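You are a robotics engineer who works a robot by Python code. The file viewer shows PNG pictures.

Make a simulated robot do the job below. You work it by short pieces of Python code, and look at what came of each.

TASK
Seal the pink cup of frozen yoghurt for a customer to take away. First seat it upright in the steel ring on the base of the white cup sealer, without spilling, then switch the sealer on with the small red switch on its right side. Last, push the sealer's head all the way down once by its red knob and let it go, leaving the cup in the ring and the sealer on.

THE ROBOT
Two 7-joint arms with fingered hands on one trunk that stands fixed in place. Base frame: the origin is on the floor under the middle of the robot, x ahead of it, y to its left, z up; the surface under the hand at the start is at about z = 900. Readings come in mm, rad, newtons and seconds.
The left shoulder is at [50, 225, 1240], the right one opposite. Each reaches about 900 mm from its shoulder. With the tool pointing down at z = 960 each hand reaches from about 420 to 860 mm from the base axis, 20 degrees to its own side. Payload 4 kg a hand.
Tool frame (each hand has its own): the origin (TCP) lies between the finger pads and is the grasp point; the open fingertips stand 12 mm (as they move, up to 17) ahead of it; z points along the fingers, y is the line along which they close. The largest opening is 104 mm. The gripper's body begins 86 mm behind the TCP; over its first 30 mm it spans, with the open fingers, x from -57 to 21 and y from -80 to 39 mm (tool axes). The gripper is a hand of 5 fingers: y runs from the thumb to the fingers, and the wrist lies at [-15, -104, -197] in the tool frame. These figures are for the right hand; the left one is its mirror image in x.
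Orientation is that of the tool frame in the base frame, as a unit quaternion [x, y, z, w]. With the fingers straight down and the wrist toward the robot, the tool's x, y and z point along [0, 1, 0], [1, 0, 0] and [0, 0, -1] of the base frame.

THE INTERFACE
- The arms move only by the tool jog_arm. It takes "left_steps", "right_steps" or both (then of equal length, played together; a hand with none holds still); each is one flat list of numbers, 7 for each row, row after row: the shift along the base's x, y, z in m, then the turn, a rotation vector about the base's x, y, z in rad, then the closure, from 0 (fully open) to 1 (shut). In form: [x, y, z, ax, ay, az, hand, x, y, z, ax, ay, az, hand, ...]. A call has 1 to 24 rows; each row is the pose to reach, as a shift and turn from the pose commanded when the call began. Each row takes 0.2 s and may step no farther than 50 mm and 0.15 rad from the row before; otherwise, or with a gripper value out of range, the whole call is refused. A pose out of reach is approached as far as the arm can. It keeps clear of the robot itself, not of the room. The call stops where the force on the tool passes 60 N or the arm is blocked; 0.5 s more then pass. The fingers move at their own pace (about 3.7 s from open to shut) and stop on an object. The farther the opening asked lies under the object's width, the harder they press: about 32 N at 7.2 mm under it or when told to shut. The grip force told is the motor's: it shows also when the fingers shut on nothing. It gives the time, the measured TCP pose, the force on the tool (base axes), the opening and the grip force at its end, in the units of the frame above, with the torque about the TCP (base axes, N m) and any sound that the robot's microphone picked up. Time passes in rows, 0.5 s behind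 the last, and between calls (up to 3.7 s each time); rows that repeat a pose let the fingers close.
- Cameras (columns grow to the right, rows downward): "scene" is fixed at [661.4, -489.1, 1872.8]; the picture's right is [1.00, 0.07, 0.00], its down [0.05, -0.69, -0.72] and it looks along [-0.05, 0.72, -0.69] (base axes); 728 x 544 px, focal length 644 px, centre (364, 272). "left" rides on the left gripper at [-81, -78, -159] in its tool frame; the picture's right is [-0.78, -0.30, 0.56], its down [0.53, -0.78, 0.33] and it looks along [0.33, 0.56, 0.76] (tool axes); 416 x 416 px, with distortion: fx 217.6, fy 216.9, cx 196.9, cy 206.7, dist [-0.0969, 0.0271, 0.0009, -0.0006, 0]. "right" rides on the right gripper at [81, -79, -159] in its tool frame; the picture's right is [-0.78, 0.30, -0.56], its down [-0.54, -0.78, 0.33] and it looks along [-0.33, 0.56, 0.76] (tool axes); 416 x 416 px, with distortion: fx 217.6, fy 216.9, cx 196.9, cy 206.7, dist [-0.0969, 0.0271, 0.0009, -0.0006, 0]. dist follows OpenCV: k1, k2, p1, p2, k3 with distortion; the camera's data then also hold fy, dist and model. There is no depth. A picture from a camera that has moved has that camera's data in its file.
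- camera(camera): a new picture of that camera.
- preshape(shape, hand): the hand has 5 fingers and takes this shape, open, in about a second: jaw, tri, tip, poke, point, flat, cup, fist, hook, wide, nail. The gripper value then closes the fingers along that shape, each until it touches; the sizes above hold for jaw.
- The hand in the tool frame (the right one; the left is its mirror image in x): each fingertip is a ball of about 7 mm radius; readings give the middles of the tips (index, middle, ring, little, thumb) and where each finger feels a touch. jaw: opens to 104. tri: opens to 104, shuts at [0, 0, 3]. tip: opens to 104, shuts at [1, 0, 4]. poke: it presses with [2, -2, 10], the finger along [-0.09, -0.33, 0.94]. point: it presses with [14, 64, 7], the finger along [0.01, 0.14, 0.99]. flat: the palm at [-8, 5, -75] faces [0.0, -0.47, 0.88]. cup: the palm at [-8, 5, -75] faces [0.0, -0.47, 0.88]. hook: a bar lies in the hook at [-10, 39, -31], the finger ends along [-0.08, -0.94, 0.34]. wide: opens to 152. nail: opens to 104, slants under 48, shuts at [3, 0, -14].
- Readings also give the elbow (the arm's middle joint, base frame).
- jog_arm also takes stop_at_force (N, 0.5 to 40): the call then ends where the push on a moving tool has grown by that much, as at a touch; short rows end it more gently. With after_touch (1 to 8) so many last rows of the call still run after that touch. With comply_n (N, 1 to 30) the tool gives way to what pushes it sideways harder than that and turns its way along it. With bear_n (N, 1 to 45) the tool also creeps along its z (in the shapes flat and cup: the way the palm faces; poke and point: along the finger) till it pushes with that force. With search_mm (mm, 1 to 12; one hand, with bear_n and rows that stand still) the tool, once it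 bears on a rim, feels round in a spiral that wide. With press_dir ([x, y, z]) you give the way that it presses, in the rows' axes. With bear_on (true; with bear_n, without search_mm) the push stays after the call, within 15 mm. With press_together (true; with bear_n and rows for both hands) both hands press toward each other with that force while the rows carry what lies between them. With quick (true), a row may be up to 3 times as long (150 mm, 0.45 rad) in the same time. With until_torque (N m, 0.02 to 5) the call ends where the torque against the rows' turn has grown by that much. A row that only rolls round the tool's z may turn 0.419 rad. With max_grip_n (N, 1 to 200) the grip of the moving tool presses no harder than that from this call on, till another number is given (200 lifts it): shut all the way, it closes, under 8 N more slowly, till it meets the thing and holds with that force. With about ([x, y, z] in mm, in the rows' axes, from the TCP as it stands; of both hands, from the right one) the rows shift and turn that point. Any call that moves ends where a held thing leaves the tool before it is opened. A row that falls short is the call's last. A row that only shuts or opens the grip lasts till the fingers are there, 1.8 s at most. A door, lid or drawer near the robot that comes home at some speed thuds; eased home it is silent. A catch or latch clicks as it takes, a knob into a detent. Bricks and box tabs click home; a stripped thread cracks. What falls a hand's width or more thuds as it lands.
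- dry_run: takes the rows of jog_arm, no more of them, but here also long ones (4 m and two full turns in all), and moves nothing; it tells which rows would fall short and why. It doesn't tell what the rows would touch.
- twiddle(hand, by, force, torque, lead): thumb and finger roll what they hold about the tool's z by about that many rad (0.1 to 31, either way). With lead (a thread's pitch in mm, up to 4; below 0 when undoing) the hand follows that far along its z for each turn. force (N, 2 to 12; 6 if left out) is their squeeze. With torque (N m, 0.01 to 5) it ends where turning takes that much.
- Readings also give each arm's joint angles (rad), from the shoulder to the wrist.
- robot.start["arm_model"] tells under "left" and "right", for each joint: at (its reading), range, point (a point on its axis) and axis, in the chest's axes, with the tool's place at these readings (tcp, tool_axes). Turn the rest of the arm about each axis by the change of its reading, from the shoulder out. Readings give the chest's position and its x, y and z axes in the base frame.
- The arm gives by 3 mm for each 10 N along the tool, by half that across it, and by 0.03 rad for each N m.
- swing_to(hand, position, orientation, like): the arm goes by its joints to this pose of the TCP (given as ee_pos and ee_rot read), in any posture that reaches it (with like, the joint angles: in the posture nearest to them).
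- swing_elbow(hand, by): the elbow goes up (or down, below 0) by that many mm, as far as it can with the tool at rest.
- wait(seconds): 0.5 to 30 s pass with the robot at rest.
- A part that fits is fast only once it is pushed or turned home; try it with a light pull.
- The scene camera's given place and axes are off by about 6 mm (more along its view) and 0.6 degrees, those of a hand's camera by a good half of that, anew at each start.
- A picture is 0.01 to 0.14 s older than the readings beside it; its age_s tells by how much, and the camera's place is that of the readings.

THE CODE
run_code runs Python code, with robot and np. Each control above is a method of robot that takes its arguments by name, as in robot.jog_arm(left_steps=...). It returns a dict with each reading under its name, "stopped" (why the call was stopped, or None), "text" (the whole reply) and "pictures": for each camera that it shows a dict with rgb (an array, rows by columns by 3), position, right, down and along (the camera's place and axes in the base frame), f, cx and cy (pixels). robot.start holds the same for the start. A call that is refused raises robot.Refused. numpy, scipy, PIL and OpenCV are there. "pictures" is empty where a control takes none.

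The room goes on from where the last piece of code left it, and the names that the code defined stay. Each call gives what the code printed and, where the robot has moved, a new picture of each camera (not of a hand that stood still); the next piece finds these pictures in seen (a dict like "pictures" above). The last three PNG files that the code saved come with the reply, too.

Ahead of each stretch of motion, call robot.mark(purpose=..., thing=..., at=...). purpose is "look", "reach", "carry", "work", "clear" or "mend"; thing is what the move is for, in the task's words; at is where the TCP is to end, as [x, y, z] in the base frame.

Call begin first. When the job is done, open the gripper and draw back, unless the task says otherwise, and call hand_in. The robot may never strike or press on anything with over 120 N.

Request:
begin()

```text
The code runs in /workdir/runs/start0.
time: 0.0
left_ee_pos: [484.0, 343.7, 1411.2]
left_ee_rot: [0.646, 0.764, 0.0, 0.0]
left_force: [0.8, -0.3, 0.2]
left_torque: [-0.03, -0.01, -0.02]
left_grip_width: 103.6
left_grasp_force: 0.0
left_shape: jaw
left_fingertips: [[-6.2, 57.8, 3.4], [11.5, 58.6, 4.0], [28.2, 59.9, 0.2], [42.9, 57.0, -18.6], [-0.2, -59.4, 2.0]]
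left_joint angles: [-0.257, 2.25, 0.876, 1.581, 1.888, -1.491, 0.661]
left_elbow: [121.4, 487.8, 1460.9]
right_ee_pos: [444.2, -129.0, 1525.0]
right_ee_rot: [0.646, 0.763, 0.001, -0.001]
right_force: [0.9, -0.7, 0.0]
right_torque: [-0.03, 0.01, 0.01]
right_grip_width: 103.6
right_grasp_force: 0.0
right_shape: jaw
right_fingertips: [[6.1, 57.9, 2.8], [-11.5, 58.6, 4.1], [-27.0, 59.5, 0.7], [-42.7, 56.5, -19.4], [-0.1, -58.7, 1.8]]
right_joint angles: [2.524, 0.503, -1.447, 1.283, -1.306, 1.833, -2.423]
right_elbow: [231.7, -375.9, 1499.4]
chest position: [-0.8, 0.3, 1239.8]
chest axes: [[1.0, 0.0, 0.0], [0.0, 1.0, 0.0], [0.0, 0.0, 1.0]]
at 0 s; pictures: scene, right, left
```

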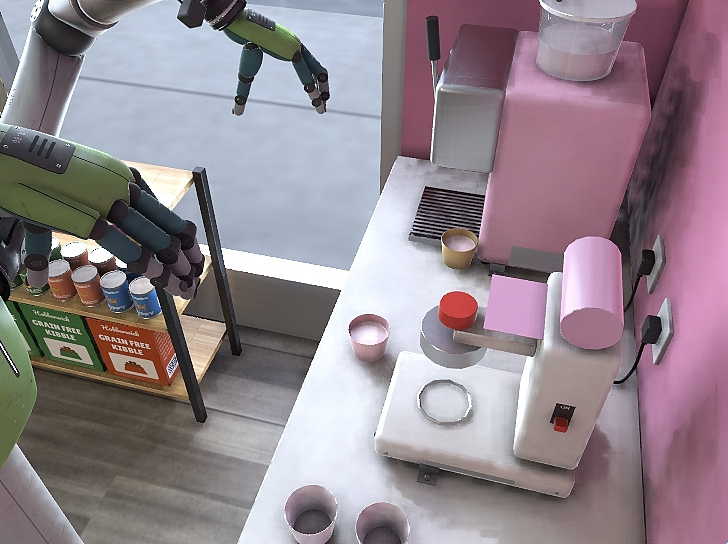

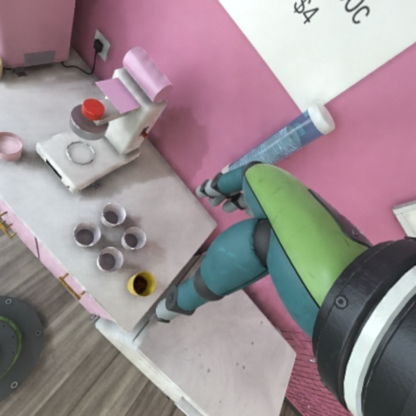

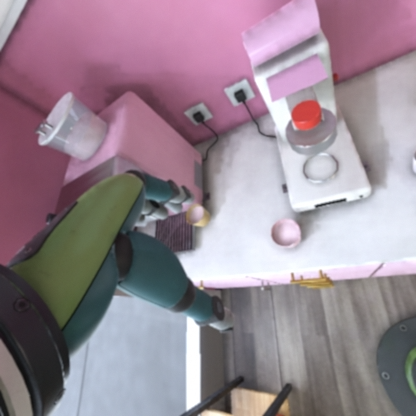

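```python
import numpy as np, cv2
from PIL import Image
S=robot.start
print(S.keys())
for k,p in S['pictures'].items():
    print(k,{a:(b if a!='rgb' else b.shape) for a,b in p.items()})
print(S['arm_model'])
def crop(p,box,s,name):
    im=Image.fromarray(p['rgb'] if isinstance(p,dict) else p).crop(box)
    im=im.resize((im.width*s,im.height*s),Image.BICUBIC); im.save(name)
P0=S['pictures']
crop(P0['scene'],(330,220,650,520),4,'a.png')
crop(P0['left'],(230,20,400,270),5,'b.png')
crop(P0['right'],(0,40,190,210),6,'c.png')
```

```text
dict_keys(['stopped', 'text', 'time', 'left_ee_pos', 'left_ee_rot', 'left_force', 'left_torque', 'left_grip_width', 'left_grasp_force', 'left_shape', 'left_fingertips', 'left_joint angles', 'left_elbow', 'right_ee_pos', 'right_ee_rot', 'right_force', 'right_torque', 'right_grip_width', 'right_grasp_force', 'right_shape', 'right_fingertips', 'right_joint angles', 'right_elbow', 'chest position', 'chest axes', 'pictures', 'arm_model'])
scene {'position': array([ 661.4, -489.1, 1872.8]), 'right': array([0.9973, 0.0732, 0.    ]), 'down': array([ 0.0505, -0.6877, -0.7242]), 'along': array([-0.053 ,  0.7223, -0.6896]), 'f': 644.0, 'cx': 364.0, 'cy': 272.0, 'age_s': 0.108, 'rgb': (544, 728, 3)}
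right {'position': array([ 353.5,  -60.5, 1684. ]), 'right': array([ 0.4208, -0.7169,  0.5559]), 'down': array([-0.6777, -0.6558, -0.3328]), 'along': array([ 0.6031, -0.2367, -0.7618]), 'f': 217.6, 'cx': 196.9, 'cy': 206.7, 'fy': 216.9, 'dist': array([-0.0969,  0.0271,  0.0009, -0.0006,  0.    ]), 'model': 'radial', 'age_s': 0.101, 'rgb': (416, 416, 3)}
left {'position': array([ 420. ,  252.3, 1570.3]), 'right': array([-0.1616, -0.8158, -0.5554]), 'down': array([-0.854 ,  0.3976, -0.3356]), 'along': array([ 0.4947,  0.4201, -0.7608]), 'f': 217.6, 'cx': 196.9, 'cy': 206.7, 'fy': 216.9, 'dist': array([-0.0969,  0.0271,  0.0009, -0.0006,  0.    ]), 'model': 'radial', 'age_s': 0.126, 'rgb': (416, 416, 3)}
{'left': {'at': [-0.25621, 2.24938, 0.87616, 1.58179, 1.88845, -1.49034, 0.662], 'range': [[-1.15192, 2.96706], [-0.40143, 2.56563], [-2.56563, 2.56563], [0.03491, 2.51327], [-2.86234, 2.86234], [-2.00713, 2.00713], [-3.00197, 3.00197]], 'point': [[50.0, 155.0, 0.0], [50.0, 225.0, 0.0], [66.7, 306.7, 63.8], [121.1, 487.8, 220.9], [205.6, 451.4, 276.4], [378.2, 341.3, 368.3], [410.9, 346.8, 324.4]], 'axis': [[0.0, -1.0, 0.0], [0.9674, 0.0, -0.2534], [-0.1591, -0.7784, -0.6073], [0.6169, 0.4019, -0.6767], [-0.769, 0.4908, -0.4096], [-0.3518, -0.8599, -0.3698], [-0.5938, -0.1004, 0.7984]], 'slides': [False, False, False, False, False, False, False], 'tcp': [483.8, 343.9, 171.1], 'tool_axes': [[-0.1674, 0.9859, -0.0005], [0.9859, 0.1674, 0.0005], [0.0005, -0.0004, -1.0]]}, 'right': {'at': [2.52305, 0.50213, -1.44618, 1.28264, -1.30481, 1.83312, -2.42199], 'range': [[-1.15192, 2.96706], [-0.40143, 2.56563], [-2.56563, 2.56563], [0.03491, 2.51327], [-2.86234, 2.86234], [-2.00713, 2.00713], [-3.00197, 3.00197]], 'point': [[50.0, -155.0, 0.0], [50.0, -225.0, 0.0], [103.4, -275.5, 75.0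], [231.4, -376.1, 259.2], [273.2, -316.6, 338.4], [343.4, -160.2, 483.1], [376.0, -154.7, 439.2]], 'axis': [[0.0, -1.0, 0.0], [0.8147, 0.0, -0.5799], [0.5083, -0.4814, 0.7141], [-0.8431, -0.109, 0.5266], [0.3128, 0.6971, 0.6451], [-0.6437, 0.6551, -0.3957], [0.5935, 0.1008, -0.7985]], 'slides': [False, False, False, False, False, False, False], 'tcp': [443.9, -127.9, 285.9], 'tool_axes': [[-0.1657, 0.9862, 0.0014], [0.9862, 0.1657, 0.0002], [0.0, 0.0014, -1.0]]}}
at 0 s; pictures: a.png, b.png, c.png
```

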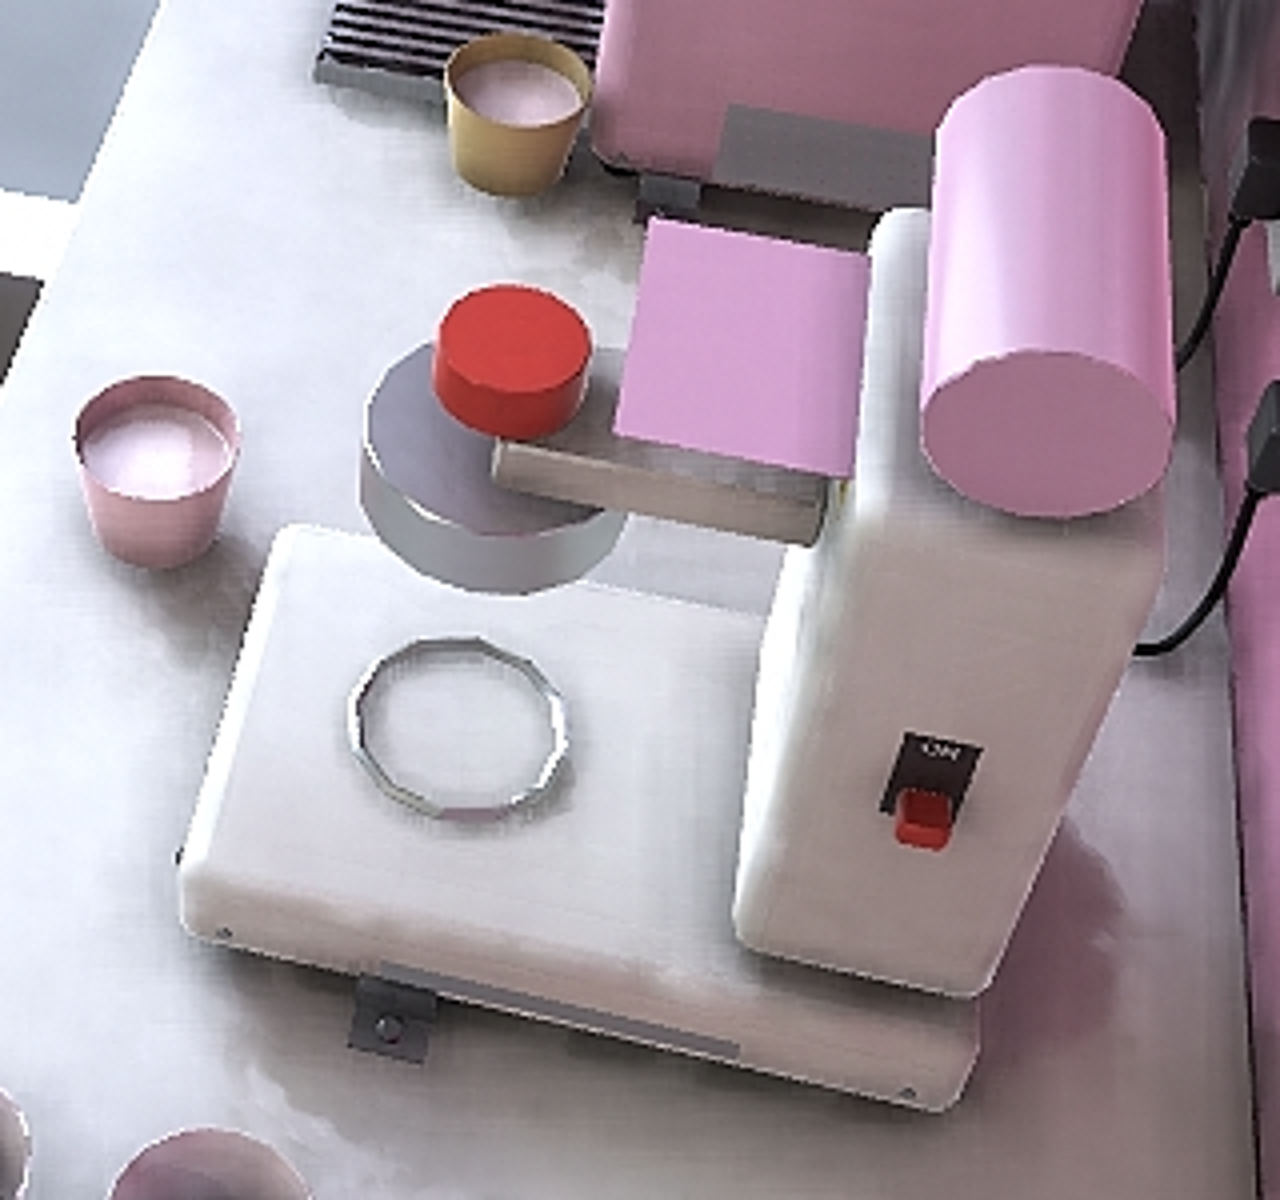

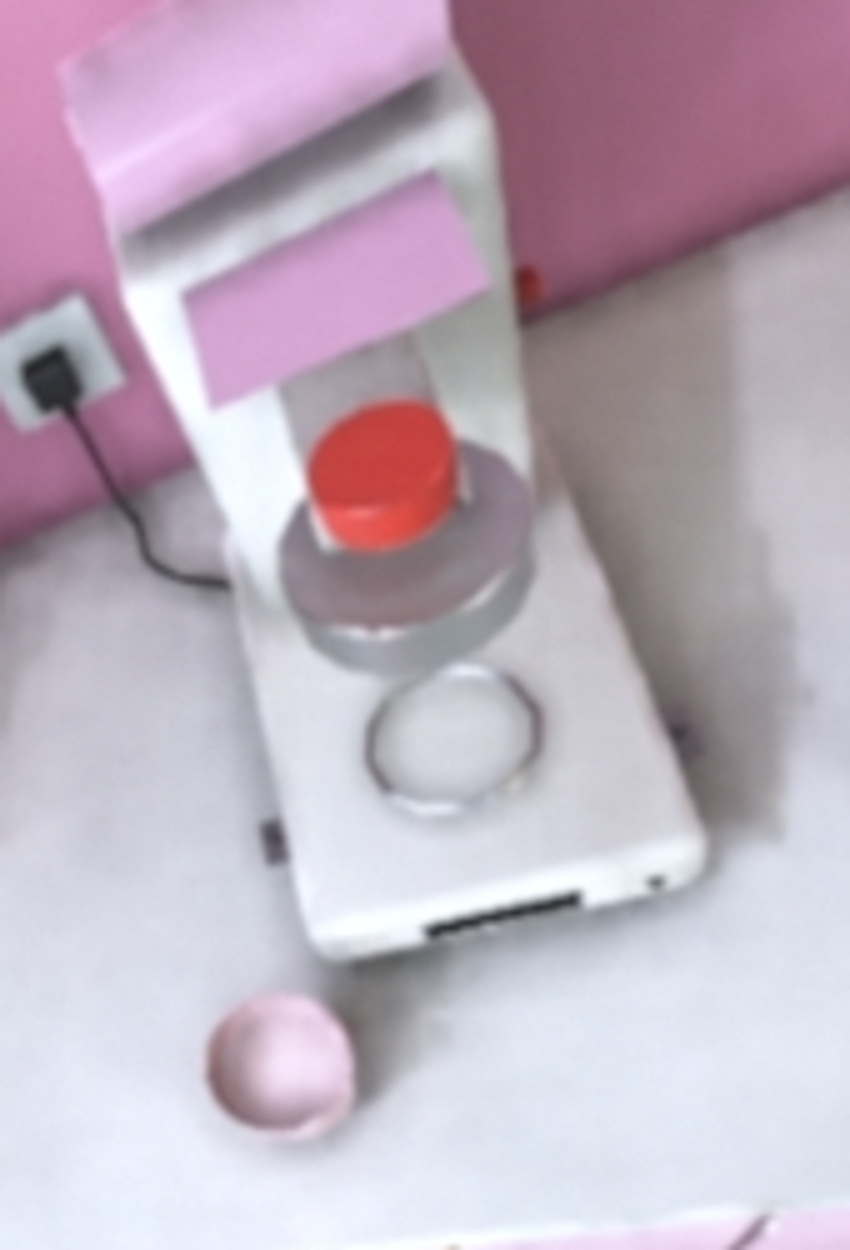

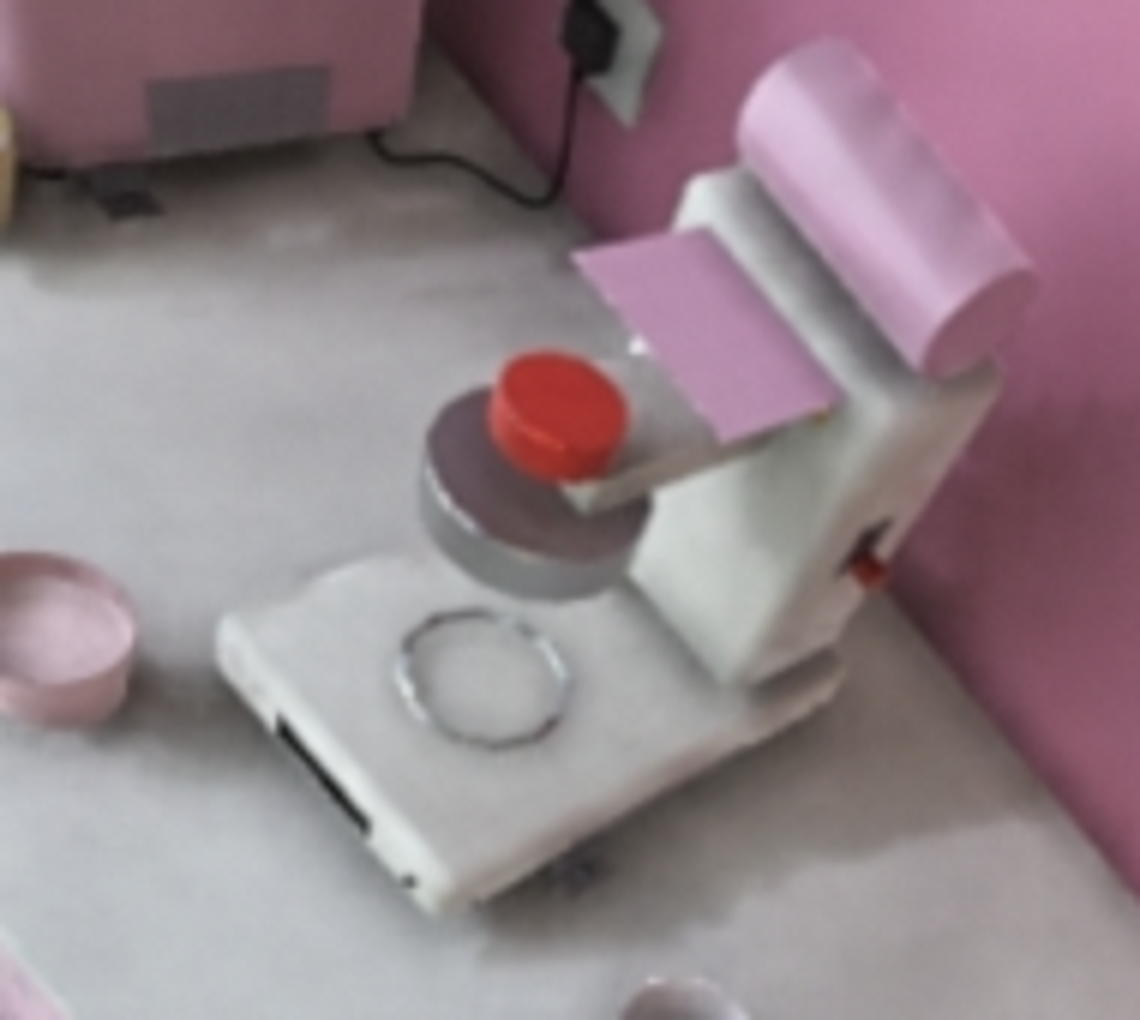

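```python
from scipy.spatial.transform import Rotation as Rot
from scipy.optimize import least_squares
def ray(p,uv):
    fy=p.get('fy',p['f'])
    K=np.array([[p['f'],0,p['cx']],[0,fy,p['cy']],[0,0,1.]])
    d=np.array(p.get('dist',np.zeros(5)),float)
    n=cv2.undistortPointsIter(np.array([[uv]],float),K,d,None,None,(3,100,1e-9))[0,0]
    v=n[0]*np.array(p['right'])+n[1]*np.array(p['down'])+np.array(p['along'])
    return np.array(p['position'],float),v/np.linalg.norm(v)
def proj(p,X):
    X=np.atleast_2d(np.array(X,float))-p['position']
    c=np.c_[X@p['right'],X@p['down'],X@p['along']]
    fy=p.get('fy',p['f'])
    K=np.array([[p['f'],0,p['cx']],[0,fy,p['cy']],[0,0,1.]])
    d=np.array(p.get('dist',np.zeros(5)),float)
    return cv2.projectPoints(c,np.zeros(3),np.zeros(3),K,d)[0][:,0]
def tri(*obs):
    A=np.zeros((3,3));b=np.zeros(3)
    for p,uv in obs:
        o,v=ray(p,uv);M=np.eye(3)-np.outer(v,v);A+=M;b+=M@o
    X=np.linalg.solve(A,b)
    return X.round(1),[ (proj(p,X)[0]-uv).round(1) for p,uv in obs]
def onz(p,uv,z):
    o,v=ray(p,uv);return o+v*(z-o[2])/v[2]
def un(box,s): return lambda u,v:(box[0]+(u+.5)/s-.5,box[1]+(v+.5)/s-.5)
a=un((330,220),4);b=un((230,20),5);c=un((0,40),6)
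sc,L,R=P0['scene'],P0['left'],P0['right']
print('knob top',tri((sc,a(513,337)),(L,b(381,455)),(R,c(561,400))))
print('ring',tri((sc,a(458,724)),(L,b(454,738)),(R,c(483,676))))
print('cup rim',tri((sc,a(157,437)),(L,b(280,1062)),(R,c(48,617))))
print('switch',tri((sc,a(923,825)),(L,b(528,285)),(R,c(870,571))))
print('film c1',tri((sc,a(651,217)),(L,b(212,410)),(R,c(572,254))))
print('film c2',tri((sc,a(614,433)),(L,b(490,284)),(R,c(724,443))))
print('film c3',tri((sc,a(851,477)),(L,b(435,171)),(R,c(840,402))))
print('film c4',tri((sc,a(869,256)),(L,b(184,295)),(R,c(706,227))))
print('bolt',tri((sc,a(388,1027)),(L,b(683,738)),(R,c(573,873))))
print('head top',tri((sc,a(497,437)),(L,b(405,533)),(R,c(540,473))))
```

```text
knob top (array([ 752.8,  174.3, 1195.4]), [array([ 1.7, -5.2]), array([0.1, 1.8]), array([1.8, 2.6])])
ring (array([754.2, 174.2, 955.9]), [array([ 2. , -4.9]), array([-0.5,  1.1]), array([1.7, 2.6])])
cup rim (array([614.9, 330.3, 951.7]), [array([ 2.3, -3.9]), array([-0.2,  0.4]), array([1.1, 2.9])])
switch (array([ 905.5,   50.9, 1085.9]), [array([ 1.7, -6.3]), array([-0.7,  1.8]), array([1.7, 2.5])])
film c1 (array([ 803.7,  220.9, 1215.1]), [array([ 1.8, -5.1]), array([0.6, 1.5]), array([1.3, 2.4])])
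film c2 (array([ 783.9,  112.9, 1214.7]), [array([ 2.2, -5.7]), array([0.5, 2.4]), array([1.7, 2.1])])
film c3 (array([ 861.2,  100.1, 1212.3]), [array([ 1. , -5.3]), array([-0.1,  2.7]), array([2. , 1.7])])
film c4 (array([ 881.3,  206.4, 1213.9]), [array([ 1.3, -4.8]), array([0.3, 1.6]), array([1.3, 2.1])])
bolt (array([726.7,  64.3, 894.4]), [array([ 0.9, -5.2]), array([-1.7,  1.3]), array([2.4, 2.5])])
head top (array([ 752.7,  173.1, 1143.6]), [array([ 2.2, -5.9]), array([-0.1,  1.7]), array([1.9, 3. ])])
at 0 s; pictures: none, as the robot has not moved
```

```python
def tips(r,h):
    Rm=Rot.from_quat(r[h+'_ee_rot']); return Rm.apply(np.array(r[h+'_fingertips']))+np.array(r[h+'_ee_pos'])
def over(p,box,s,name,pts=(),lines=(),rad=None):
    im=Image.fromarray(p['rgb']).crop(box); im=np.array(im.resize((im.width*s,im.height*s),Image.BICUBIC))
    f=lambda X:((proj(p,X)-np.array(box[:2])+.5)*s-.5)
    for X in pts:
        q=f(X)[0]
        cv2.circle(im,(int(round(q[0])),int(round(q[1]))),2,(255,255,0),-1)
        if rad:
            rr=rad*p['f']/((np.array(X)-p['position'])@p['along'])*s
            cv2.circle(im,(int(round(q[0])),int(round(q[1]))),int(rr),(255,255,0),1)
    for l in lines:
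        cv2.polylines(im,[np.round(f(l)*16).astype(np.int32)],False,(0,255,0),1,cv2.LINE_AA,4)
    Image.fromarray(im).save(name); return im
TL,TR=tips(S,'left'),tips(S,'right')
i1=over(sc,(200,30,360,130),6,'x.png',TL,rad=7)
i2=over(sc,(0,200,240,330),4,'x.png',TR,rad=7)
Image.fromarray(np.vstack([i1,i2])).save('a.png')
over(L,(120,160,260,350),5,'b.png',TL,rad=7)
over(R,(130,160,270,350),5,'c.png',TR,rad=7);
```

```text
at 0 s; pictures: a.png, b.png, c.png
```

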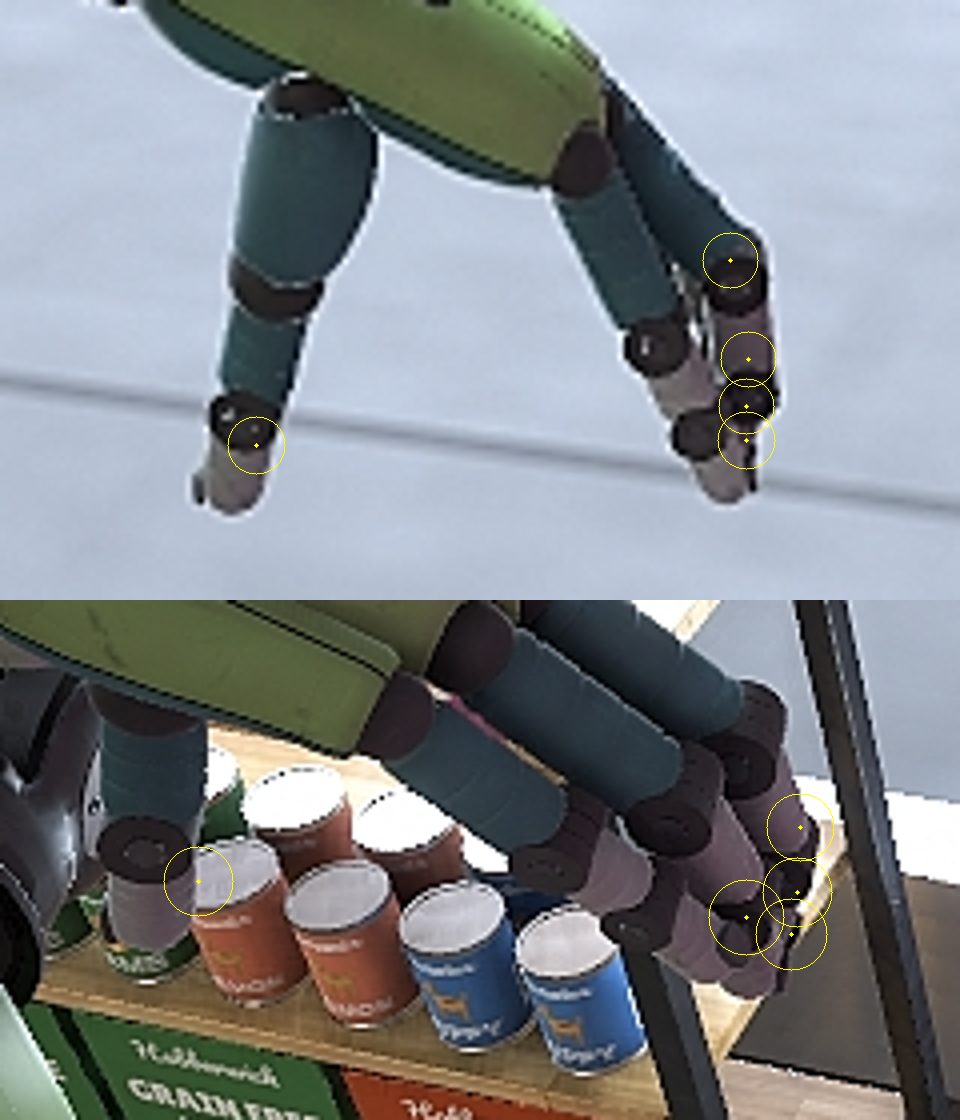

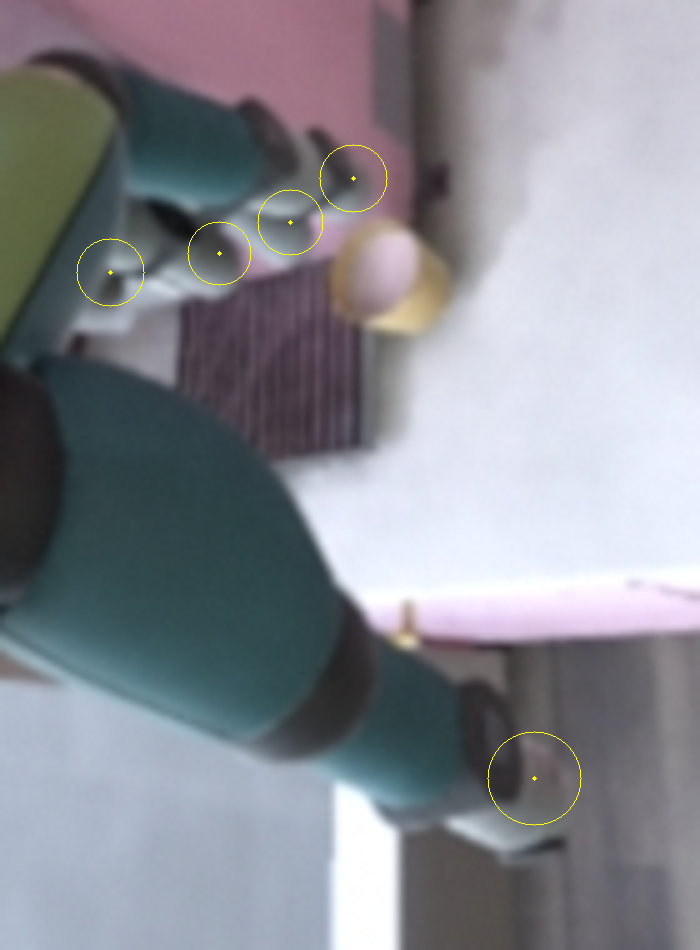

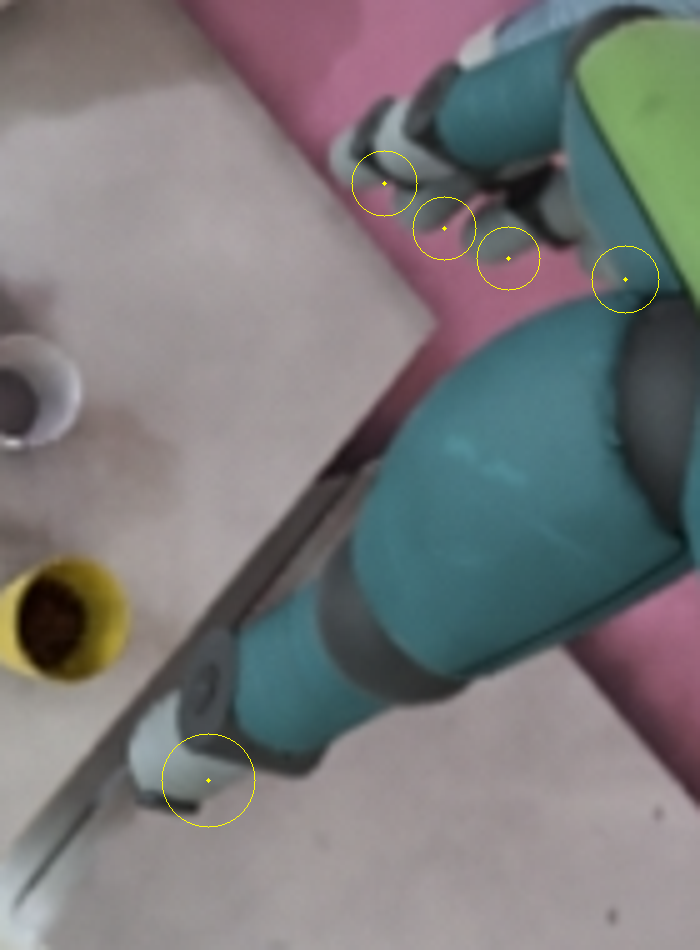

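```python
def corr(p,d):
    # d: rot (cam axes), trans (cam axes)
    A=np.array([p['right'],p['down'],p['along']],float).T
    A2=A@Rot.from_rotvec(d[:3]).as_matrix()
    q=dict(p);q['right'],q['down'],q['along']=A2.T;q['position']=np.array(p['position'])+A@d[3:]
    return q
f1=un((200,30),6);f2=un((0,200),4);f3=un((120,160),5);f4=un((130,160),5)
feat={
'knob':[('scene',sc,a(513,337)),('left',L,b(381,455)),('right',R,c(561,400))],
'ring':[('scene',sc,a(458,724)),('left',L,b(454,738)),('right',R,c(483,676))],
'cup':[('scene',sc,a(157,437)),('left',L,b(280,1062)),('right',R,c(48,617))],
'switch':[('scene',sc,a(923,825)),('left',L,b(528,285)),('right',R,c(870,571))],
'f1':[('scene',sc,a(651,217)),('left',L,b(212,410)),('right',R,c(572,254))],
'f2':[('scene',sc,a(614,433)),('left',L,b(490,284)),('right',R,c(724,443))],
'f3':[('scene',sc,a(851,477)),('left',L,b(435,171)),('right',R,c(840,402))],
'f4':[('scene',sc,a(869,256)),('left',L,b(184,295)),('right',R,c(706,227))],
'bolt':[('scene',sc,a(388,1027)),('left',L,b(683,738)),('right',R,c(573,873))],
}
known=[('scene',sc,f1(234,486),TL[4],1.),('scene',sc,f1(724,476),TL[0],1.),('scene',sc,f2(148,314),TR[4],2.),('scene',sc,f2(745,365),TR[2],2.),('scene',sc,f2(700,350),TR[3],2.),
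('right',R,f4(172,755),TR[4],1.5),('right',R,f4(360,158),TR[0],1.5),('right',R,f4(420,203),TR[1],1.5),('right',R,f4(487,235),TR[2],1.5),
('left',L,f3(523,800),TL[4],2),('left',L,f3(338,195),TL[0],2),('left',L,f3(275,242),TL[1],2)]
crop(sc,(400,0,728,400),3,'a.png');crop(L,(20,60,280,320),4,'b.png');crop(R,(0,0,250,330),4,'c.png')
def BA(feat,known,extra=None):
    names=list(feat);X0=np.array([tri(*[(o[1],o[2]) for o in feat[n]])[0] for n in names])
    ci={'scene':0,'left':1,'right':2}
    sig=np.array([[.008]*3+[5,5,9],[.005]*3+[3,3,5],[.005]*3+[3,3,5]])
    def res(x):
        D=x[:18].reshape(3,6);X=x[18:].reshape(-1,3);r=[(D/sig).ravel()]
        for n,Xi in zip(names,X):
            for cn,p,uv in feat[n]: r.append((proj(corr(p,D[ci[cn]]),Xi)[0]-uv)/.5)
        for cn,p,uv,Xk,s in known: r.append((proj(corr(p,D[ci[cn]]),Xk)[0]-uv)/s)
        if extra: r.append(extra(dict(zip(names,X))))
        return np.concatenate(r)
    o=least_squares(res,np.r_[np.zeros(18),X0.ravel()],x_scale='jac',loss='soft_l1')
    D=o.x[:18].reshape(3,6);X=o.x[18:].reshape(-1,3)
    return {k:D[i] for k,i in ci.items()},dict(zip(names,X)),o
D,X,o=BA(feat,known)
np.set_printoptions(suppress=True,precision=3,linewidth=150)
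print(D,o.cost)
for k in X: print(k,X[k].round(1))
```

```text
{'scene': array([ 0.011, -0.003,  0.002,  7.113, -0.587,  9.269]), 'left': array([ 0.001, -0.003,  0.003,  3.319, -1.97 ,  3.838]), 'right': array([-0.   ,  0.002,  0.   ,  4.721,  4.341, -0.367])} 13.798878970132764
knob [ 752.4  173.7 1200.2]
ring [751.8 173.7 966.4]
cup [614.1 326.8 965.6]
switch [ 901.9   51.  1092.1]
f1 [ 802.6  219.7 1219.7]
f2 [ 783.   112.7 1218.9]
f3 [ 860.    99.6 1217.1]
f4 [ 879.6  205.2 1218.7]
bolt [725.6  65.3 906. ]
at 0 s; pictures: a.png, b.png, c.png
```

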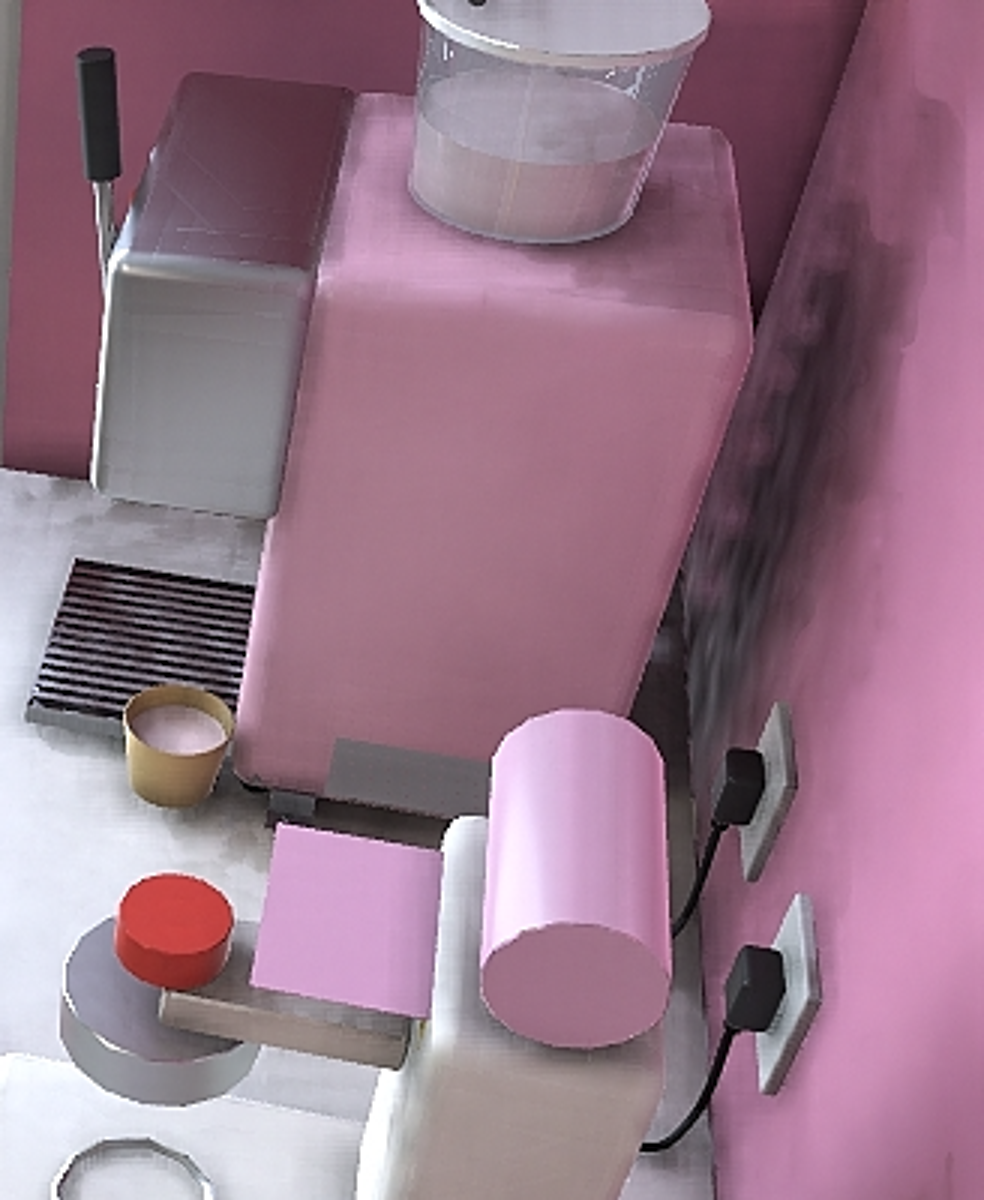

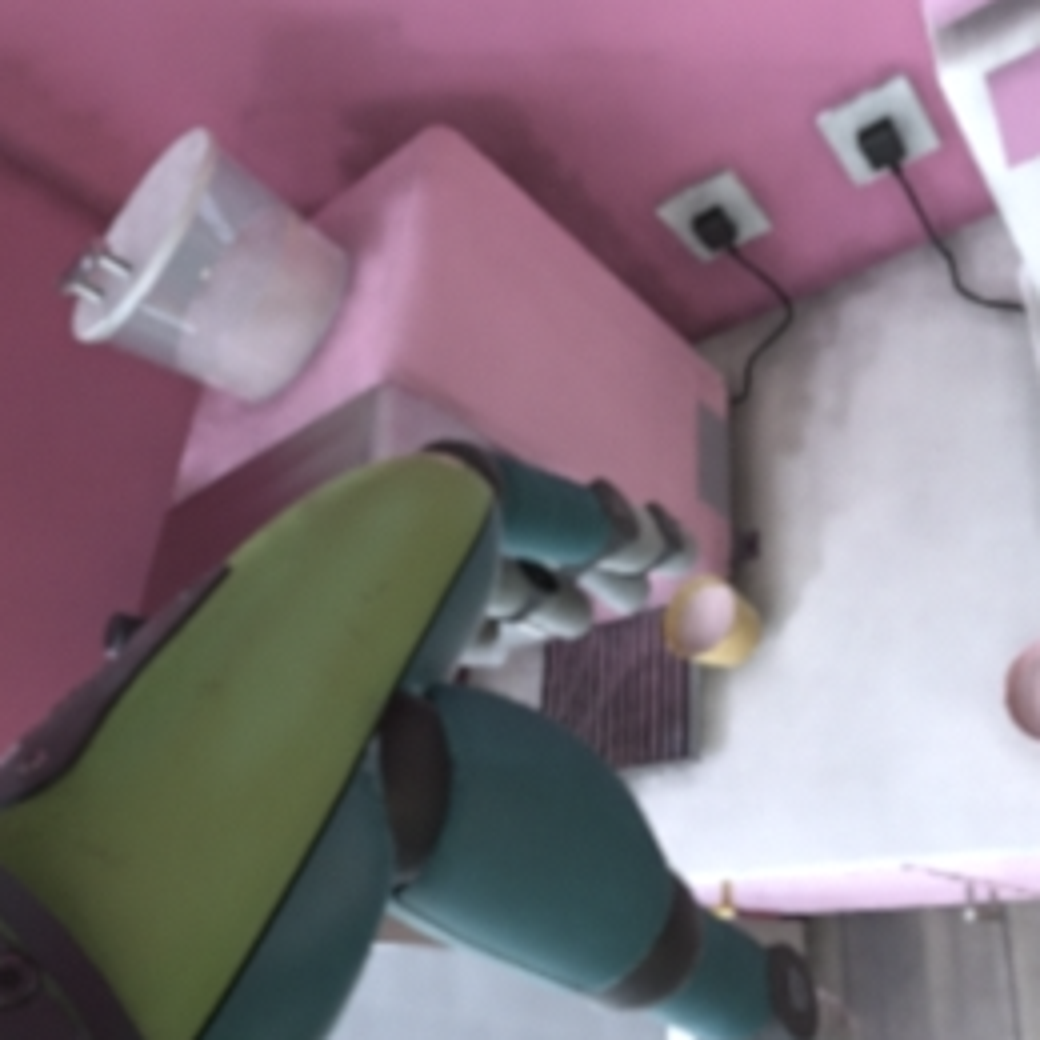

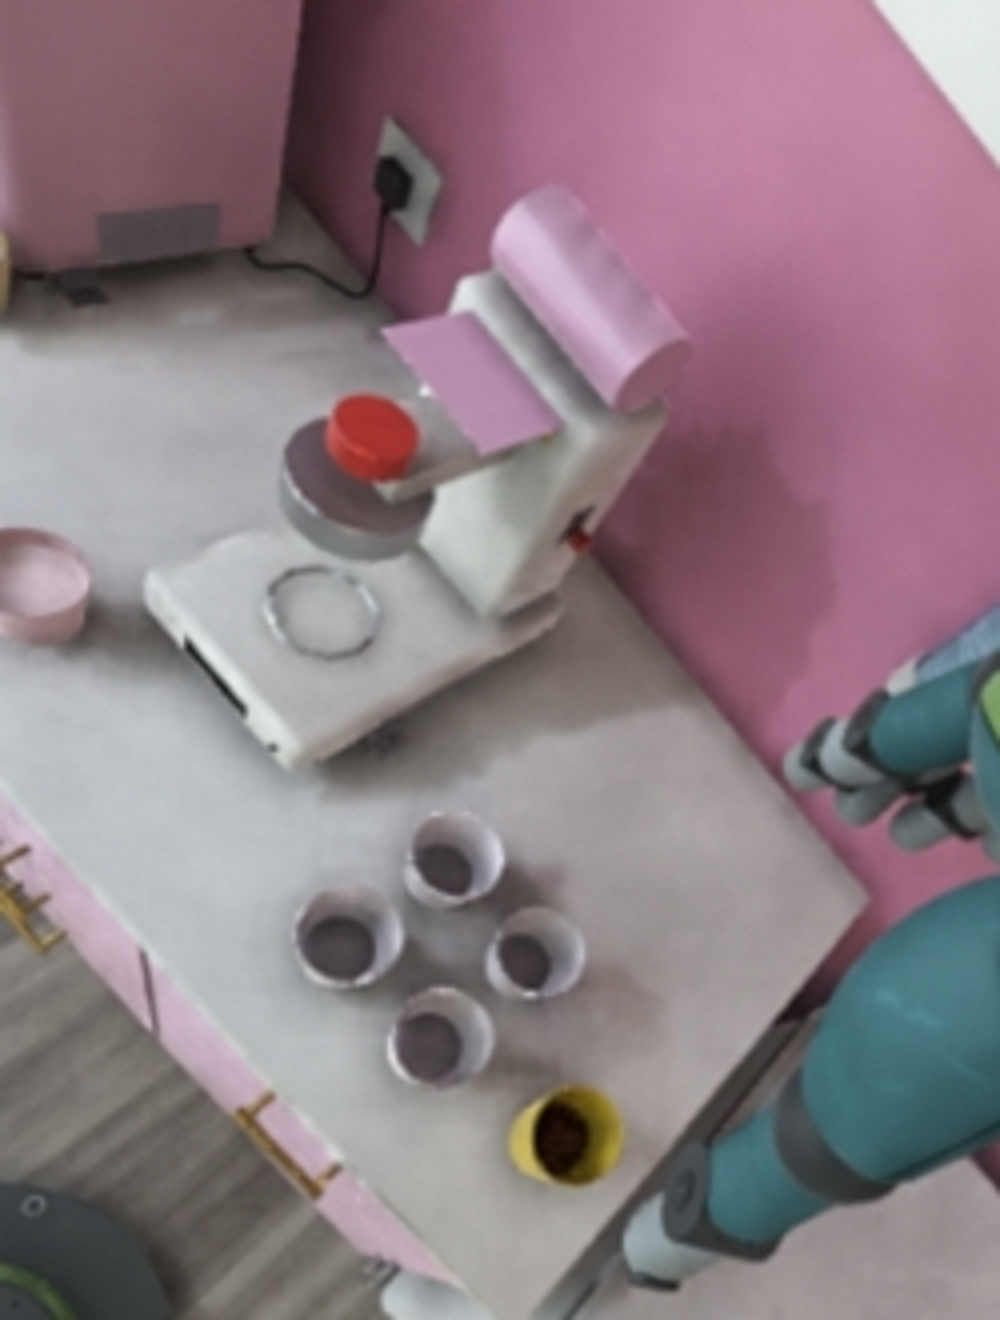

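```python
a2=un((400,0),3);b2=un((20,60),4);c2=un((0,0),4)
feat.update({
'g1':[('scene',sc,a2(336,738)),('left',L,b2(697,496)),('right',R,c2(96,214))],
'g2':[('left',L,b2(697,400)),('right',R,c2(221,204))],
's1':[('scene',sc,a2(778,702)),('left',L,b2(655,212)),('right',R,c2(386,117))],
's2':[('scene',sc,a2(750,881)),('left',L,b2(772,230)),('right',R,c2(419,246))],
's3':[('scene',sc,a2(802,893)),('left',L,b2(815,121))],
's4':[('scene',sc,a2(763,1094)),('left',L,b2(941,146))],
'tray':[('scene',sc,a2(28,706)),('left',L,b2(688,760))],
'e1':[('scene',sc,(311,508)),('right',R,c2(348,938))],
'e2':[('scene',sc,(382.3,526.5)),('right',R,c2(454,859))],
})
known=known[:-2]+[('left',L,b2(678,553),TL[0],1.5),('left',L,b2(628,592),TL[1],1.5),('left',L,b2(572,615),TL[2],1.5)]
def extra(X): return np.array([(X['bolt'][2]-904)/2,(X['knob'][0]-X['ring'][0]),(X['knob'][1]-X['ring'][1]),X['f1'][2]-X['f3'][2],X['f2'][2]-X['f4'][2],X['f1'][2]-X['f2'][2],X['s1'][2]-X['s3'][2]])
D,X,o=BA(feat,known,extra)
print(D,o.cost)
for k in X: print(k,X[k].round(1))
scc,Lc,Rc=corr(sc,D['scene']),corr(L,D['left']),corr(R,D['right'])
def circ(c,r,n=48):
    t=np.linspace(0,2*np.pi,n);return np.array(c)+r*np.c_[np.cos(t),np.sin(t),0*t]
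cx,cy,cz=X['cup'];rx,ry,rz=X['ring']
ls=[circ((cx,cy,cz),38.5),circ((cx,cy,900),29),circ((rx,ry,rz),48),circ((rx,ry,rz),43),circ((rx,ry,X['knob'][2]),28),circ((rx,ry,1150),51),circ((rx,ry,1120),51)]
over(scc,(335,300,405,380),12,'a.png',lines=ls)
over(scc,(400,280,510,440),7,'b.png',lines=ls)
over(Lc,(260,90,380,260),6,'c.png',lines=ls);
```

```text
{'scene': array([ 0.01 , -0.002,  0.001,  7.482, -0.991,  5.847]), 'left': array([-0.001, -0.001,  0.   ,  1.613, -2.785,  3.536]), 'right': array([0.003, 0.003, 0.001, 4.305, 5.184, 0.827])} 21.77831745366477
knob [ 754.1  174.  1200.1]
ring [754.  173.9 965.3]
cup [615.6 327.  964.9]
switch [ 904.6   51.  1091.6]
f1 [ 804.9  220.9 1218.7]
f2 [ 784.9  113.  1218.7]
f3 [ 862.1   99.8 1217.6]
f4 [ 881.9  206.  1218.6]
bolt [728.1  65.4 904.3]
g1 [901.3 569.7 981.3]
g2 [1021.3  554.3  973.2]
s1 [1154.   496.5 1089.5]
s2 [1141.9  418.  1006.5]
s3 [1123.8  323.9 1089.7]
s4 [1105.5  242.  1009.4]
tray [685.3 666.4 917.5]
e1 [554.  -31.9 962.7]
e2 [660.9 -51.5 960.9]
at 0 s; pictures: a.png, b.png, c.png
```

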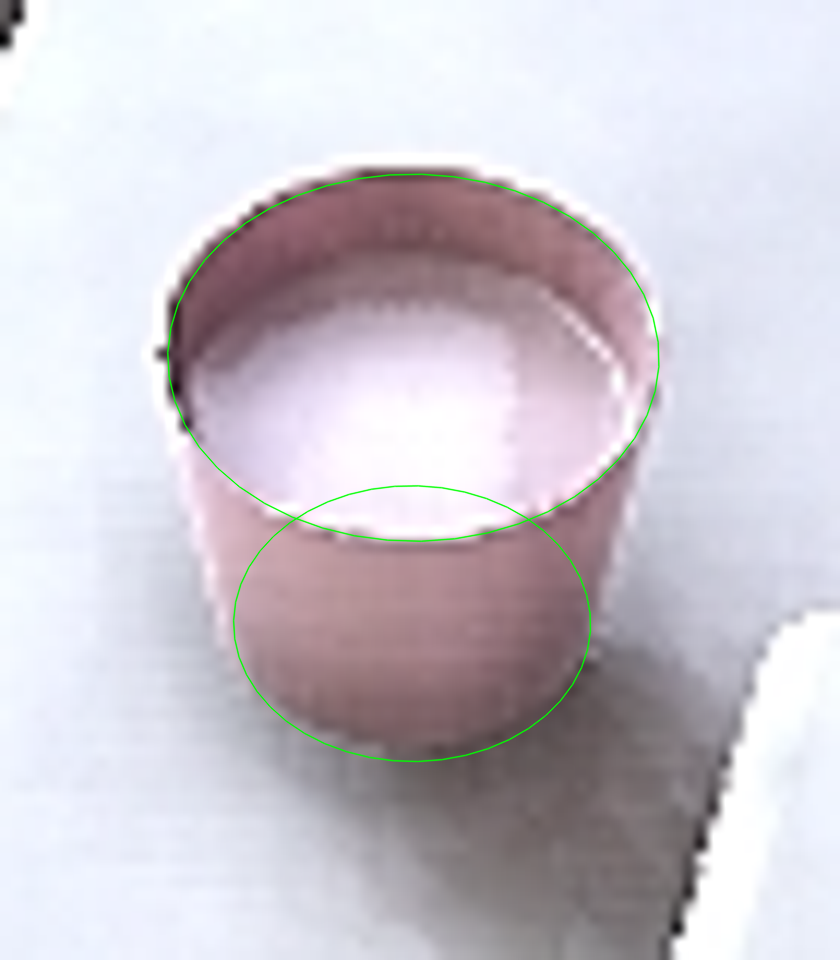

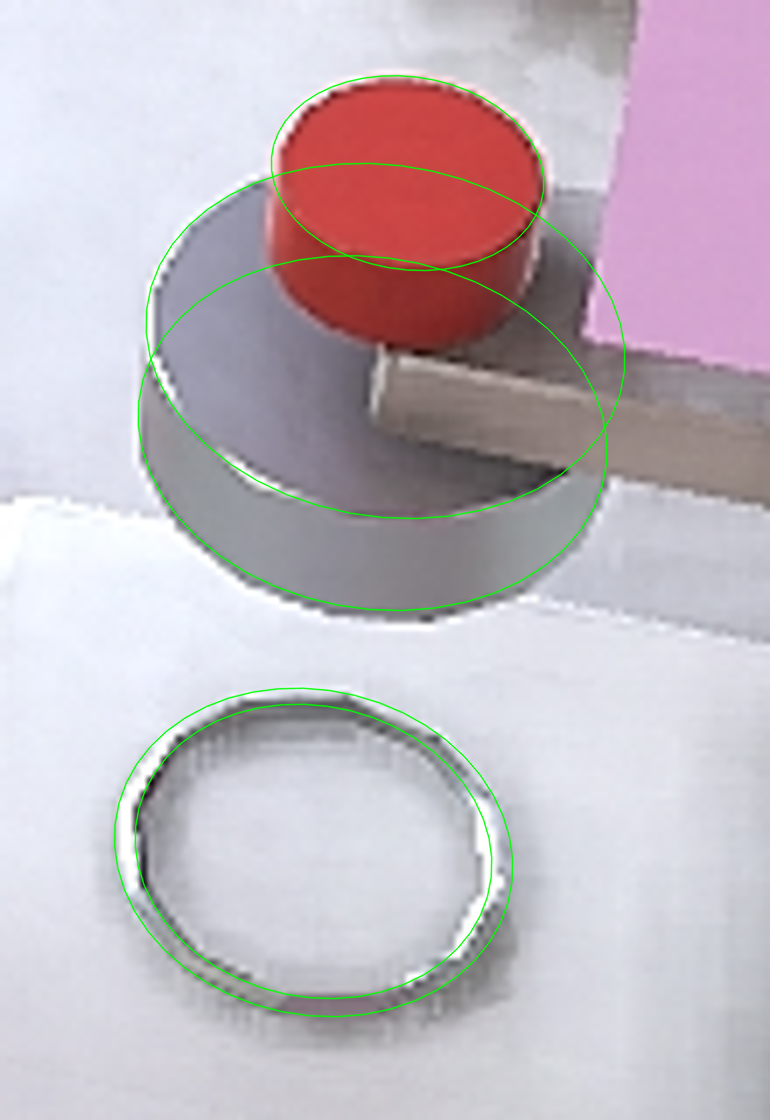

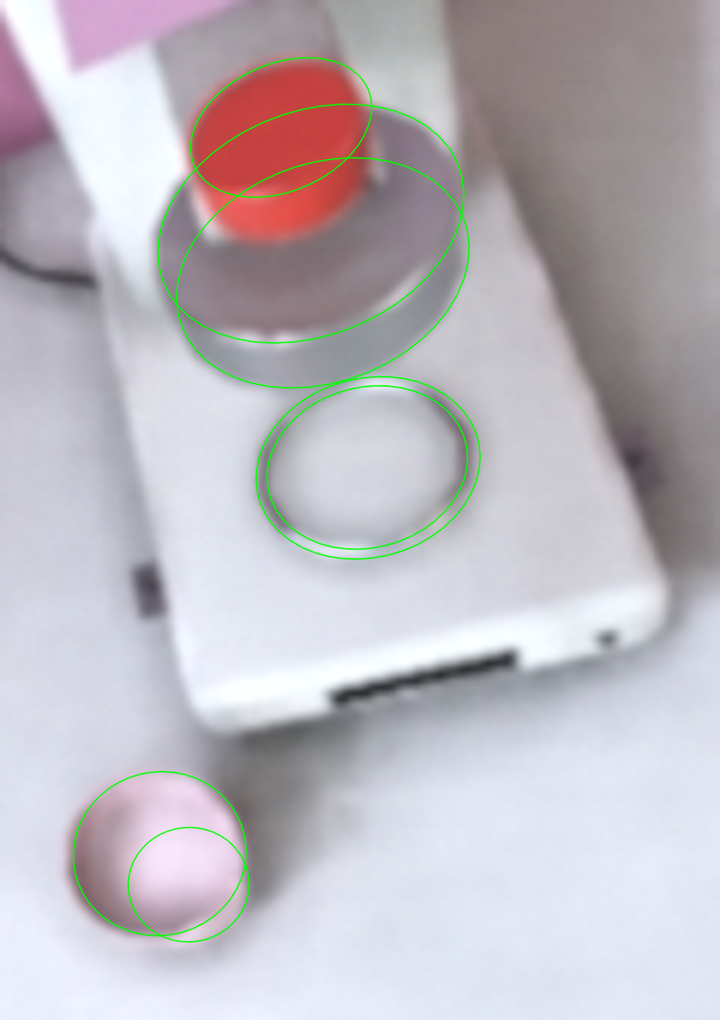

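```python
from scipy.spatial.transform import Slerp
from scipy.interpolate import CubicSpline
def sideR(psi,th):
    psi,th=np.radians([psi,th])
    z=np.array([np.cos(psi)*np.cos(th),np.sin(psi)*np.cos(th),-np.sin(th)]);y=np.array([-np.sin(psi),np.cos(psi),0]);x=np.cross(y,z)
    return Rot.from_matrix(np.c_[x,y,z])
def pose(r,h): return np.array(r[h+'_ee_pos'],float),Rot.from_quat(r[h+'_ee_rot'])
def ease(n):
    t=np.arange(1,n+1)/n; return 0.35*t+0.65*(3*t*t-2*t**3)
def mkrows(p0,R0,Ps,Rs,g):
    g=np.broadcast_to(g,len(Ps));out=[]
    for p,Rr,gi in zip(Ps,Rs,g): out+=list((p-p0)/1000)+list((Rr*R0.inv()).as_rotvec())+[gi]
    return [float(v) for v in out]
def bez(pts,s):
    pts=np.array(pts,float);u=np.linspace(0,1,400)
    from scipy.special import comb
    n=len(pts)-1;C=sum(comb(n,i)*(u**i*(1-u)**(n-i))[:,None]*pts[i] for i in range(n+1))
    d=np.r_[0,np.cumsum(np.linalg.norm(np.diff(C,axis=0),axis=1))]
    if d[-1]<1e-6: return np.repeat(pts[:1],len(s),0)
    return np.c_[[np.interp(s*d[-1],d,C[:,k]) for k in range(3)]].T
def path(p0,R0,pts,R1,n,g,rend=1.0):
    s=ease(n);Ps=bez([p0]+list(pts),s);Rs=Slerp([0,1],Rot.concatenate([R0,R1]))(np.clip(s/rend,0,1))
    rows=mkrows(p0,R0,Ps,Rs,g);A=np.vstack([np.zeros(7),np.array(rows).reshape(-1,7)]);dd=np.diff(A,axis=0)
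    print('max step',np.linalg.norm(dd[:,:3],axis=1).max().round(4),np.linalg.norm(dd[:,3:6],axis=1).max().round(3))
    return rows
Rg=sideR(-35,34);zg=Rg.as_matrix()[:,2]
cup=np.array([615.5,328,945.])
pre=cup-95*zg
p0,R0=pose(S,'left')
print(pre,(Rg*R0.inv()).magnitude())
rows=path(p0,R0,[pre-120*zg+[0,0,40],pre],Rg,16,0)
print(robot.dry_run(left_steps=rows+mkrows(p0,R0,[cup,cup+[0,0,85],np.array([754,174,1028.]),np.array([754,174,1003.])],[Rg]*4,0))['text'])
ims=[robot.camera(camera='scene')['pictures']['scene']['rgb'].astype(float) for i in range(6)]
avg=np.mean(ims,0).astype(np.uint8)
crop(avg,(535,390,595,450),16,'a.png')
crop(R,(128,115,162,149),24,'b.png')
```

```text
[550.985 373.174 998.123] 1.2380088296449057
max step 0.0358 0.102
every row is in reach
left fingertips at the last pose, as now bent (base frame): [[792.0, 218.0, 1006.0], [785.0, 224.0, 991.0], [775.0, 232.0, 980.0], [754.0, 244.0, 978.0], [721.0, 125.0, 1002.0]]
at 0 s; pictures: scene, a.png, b.png
```

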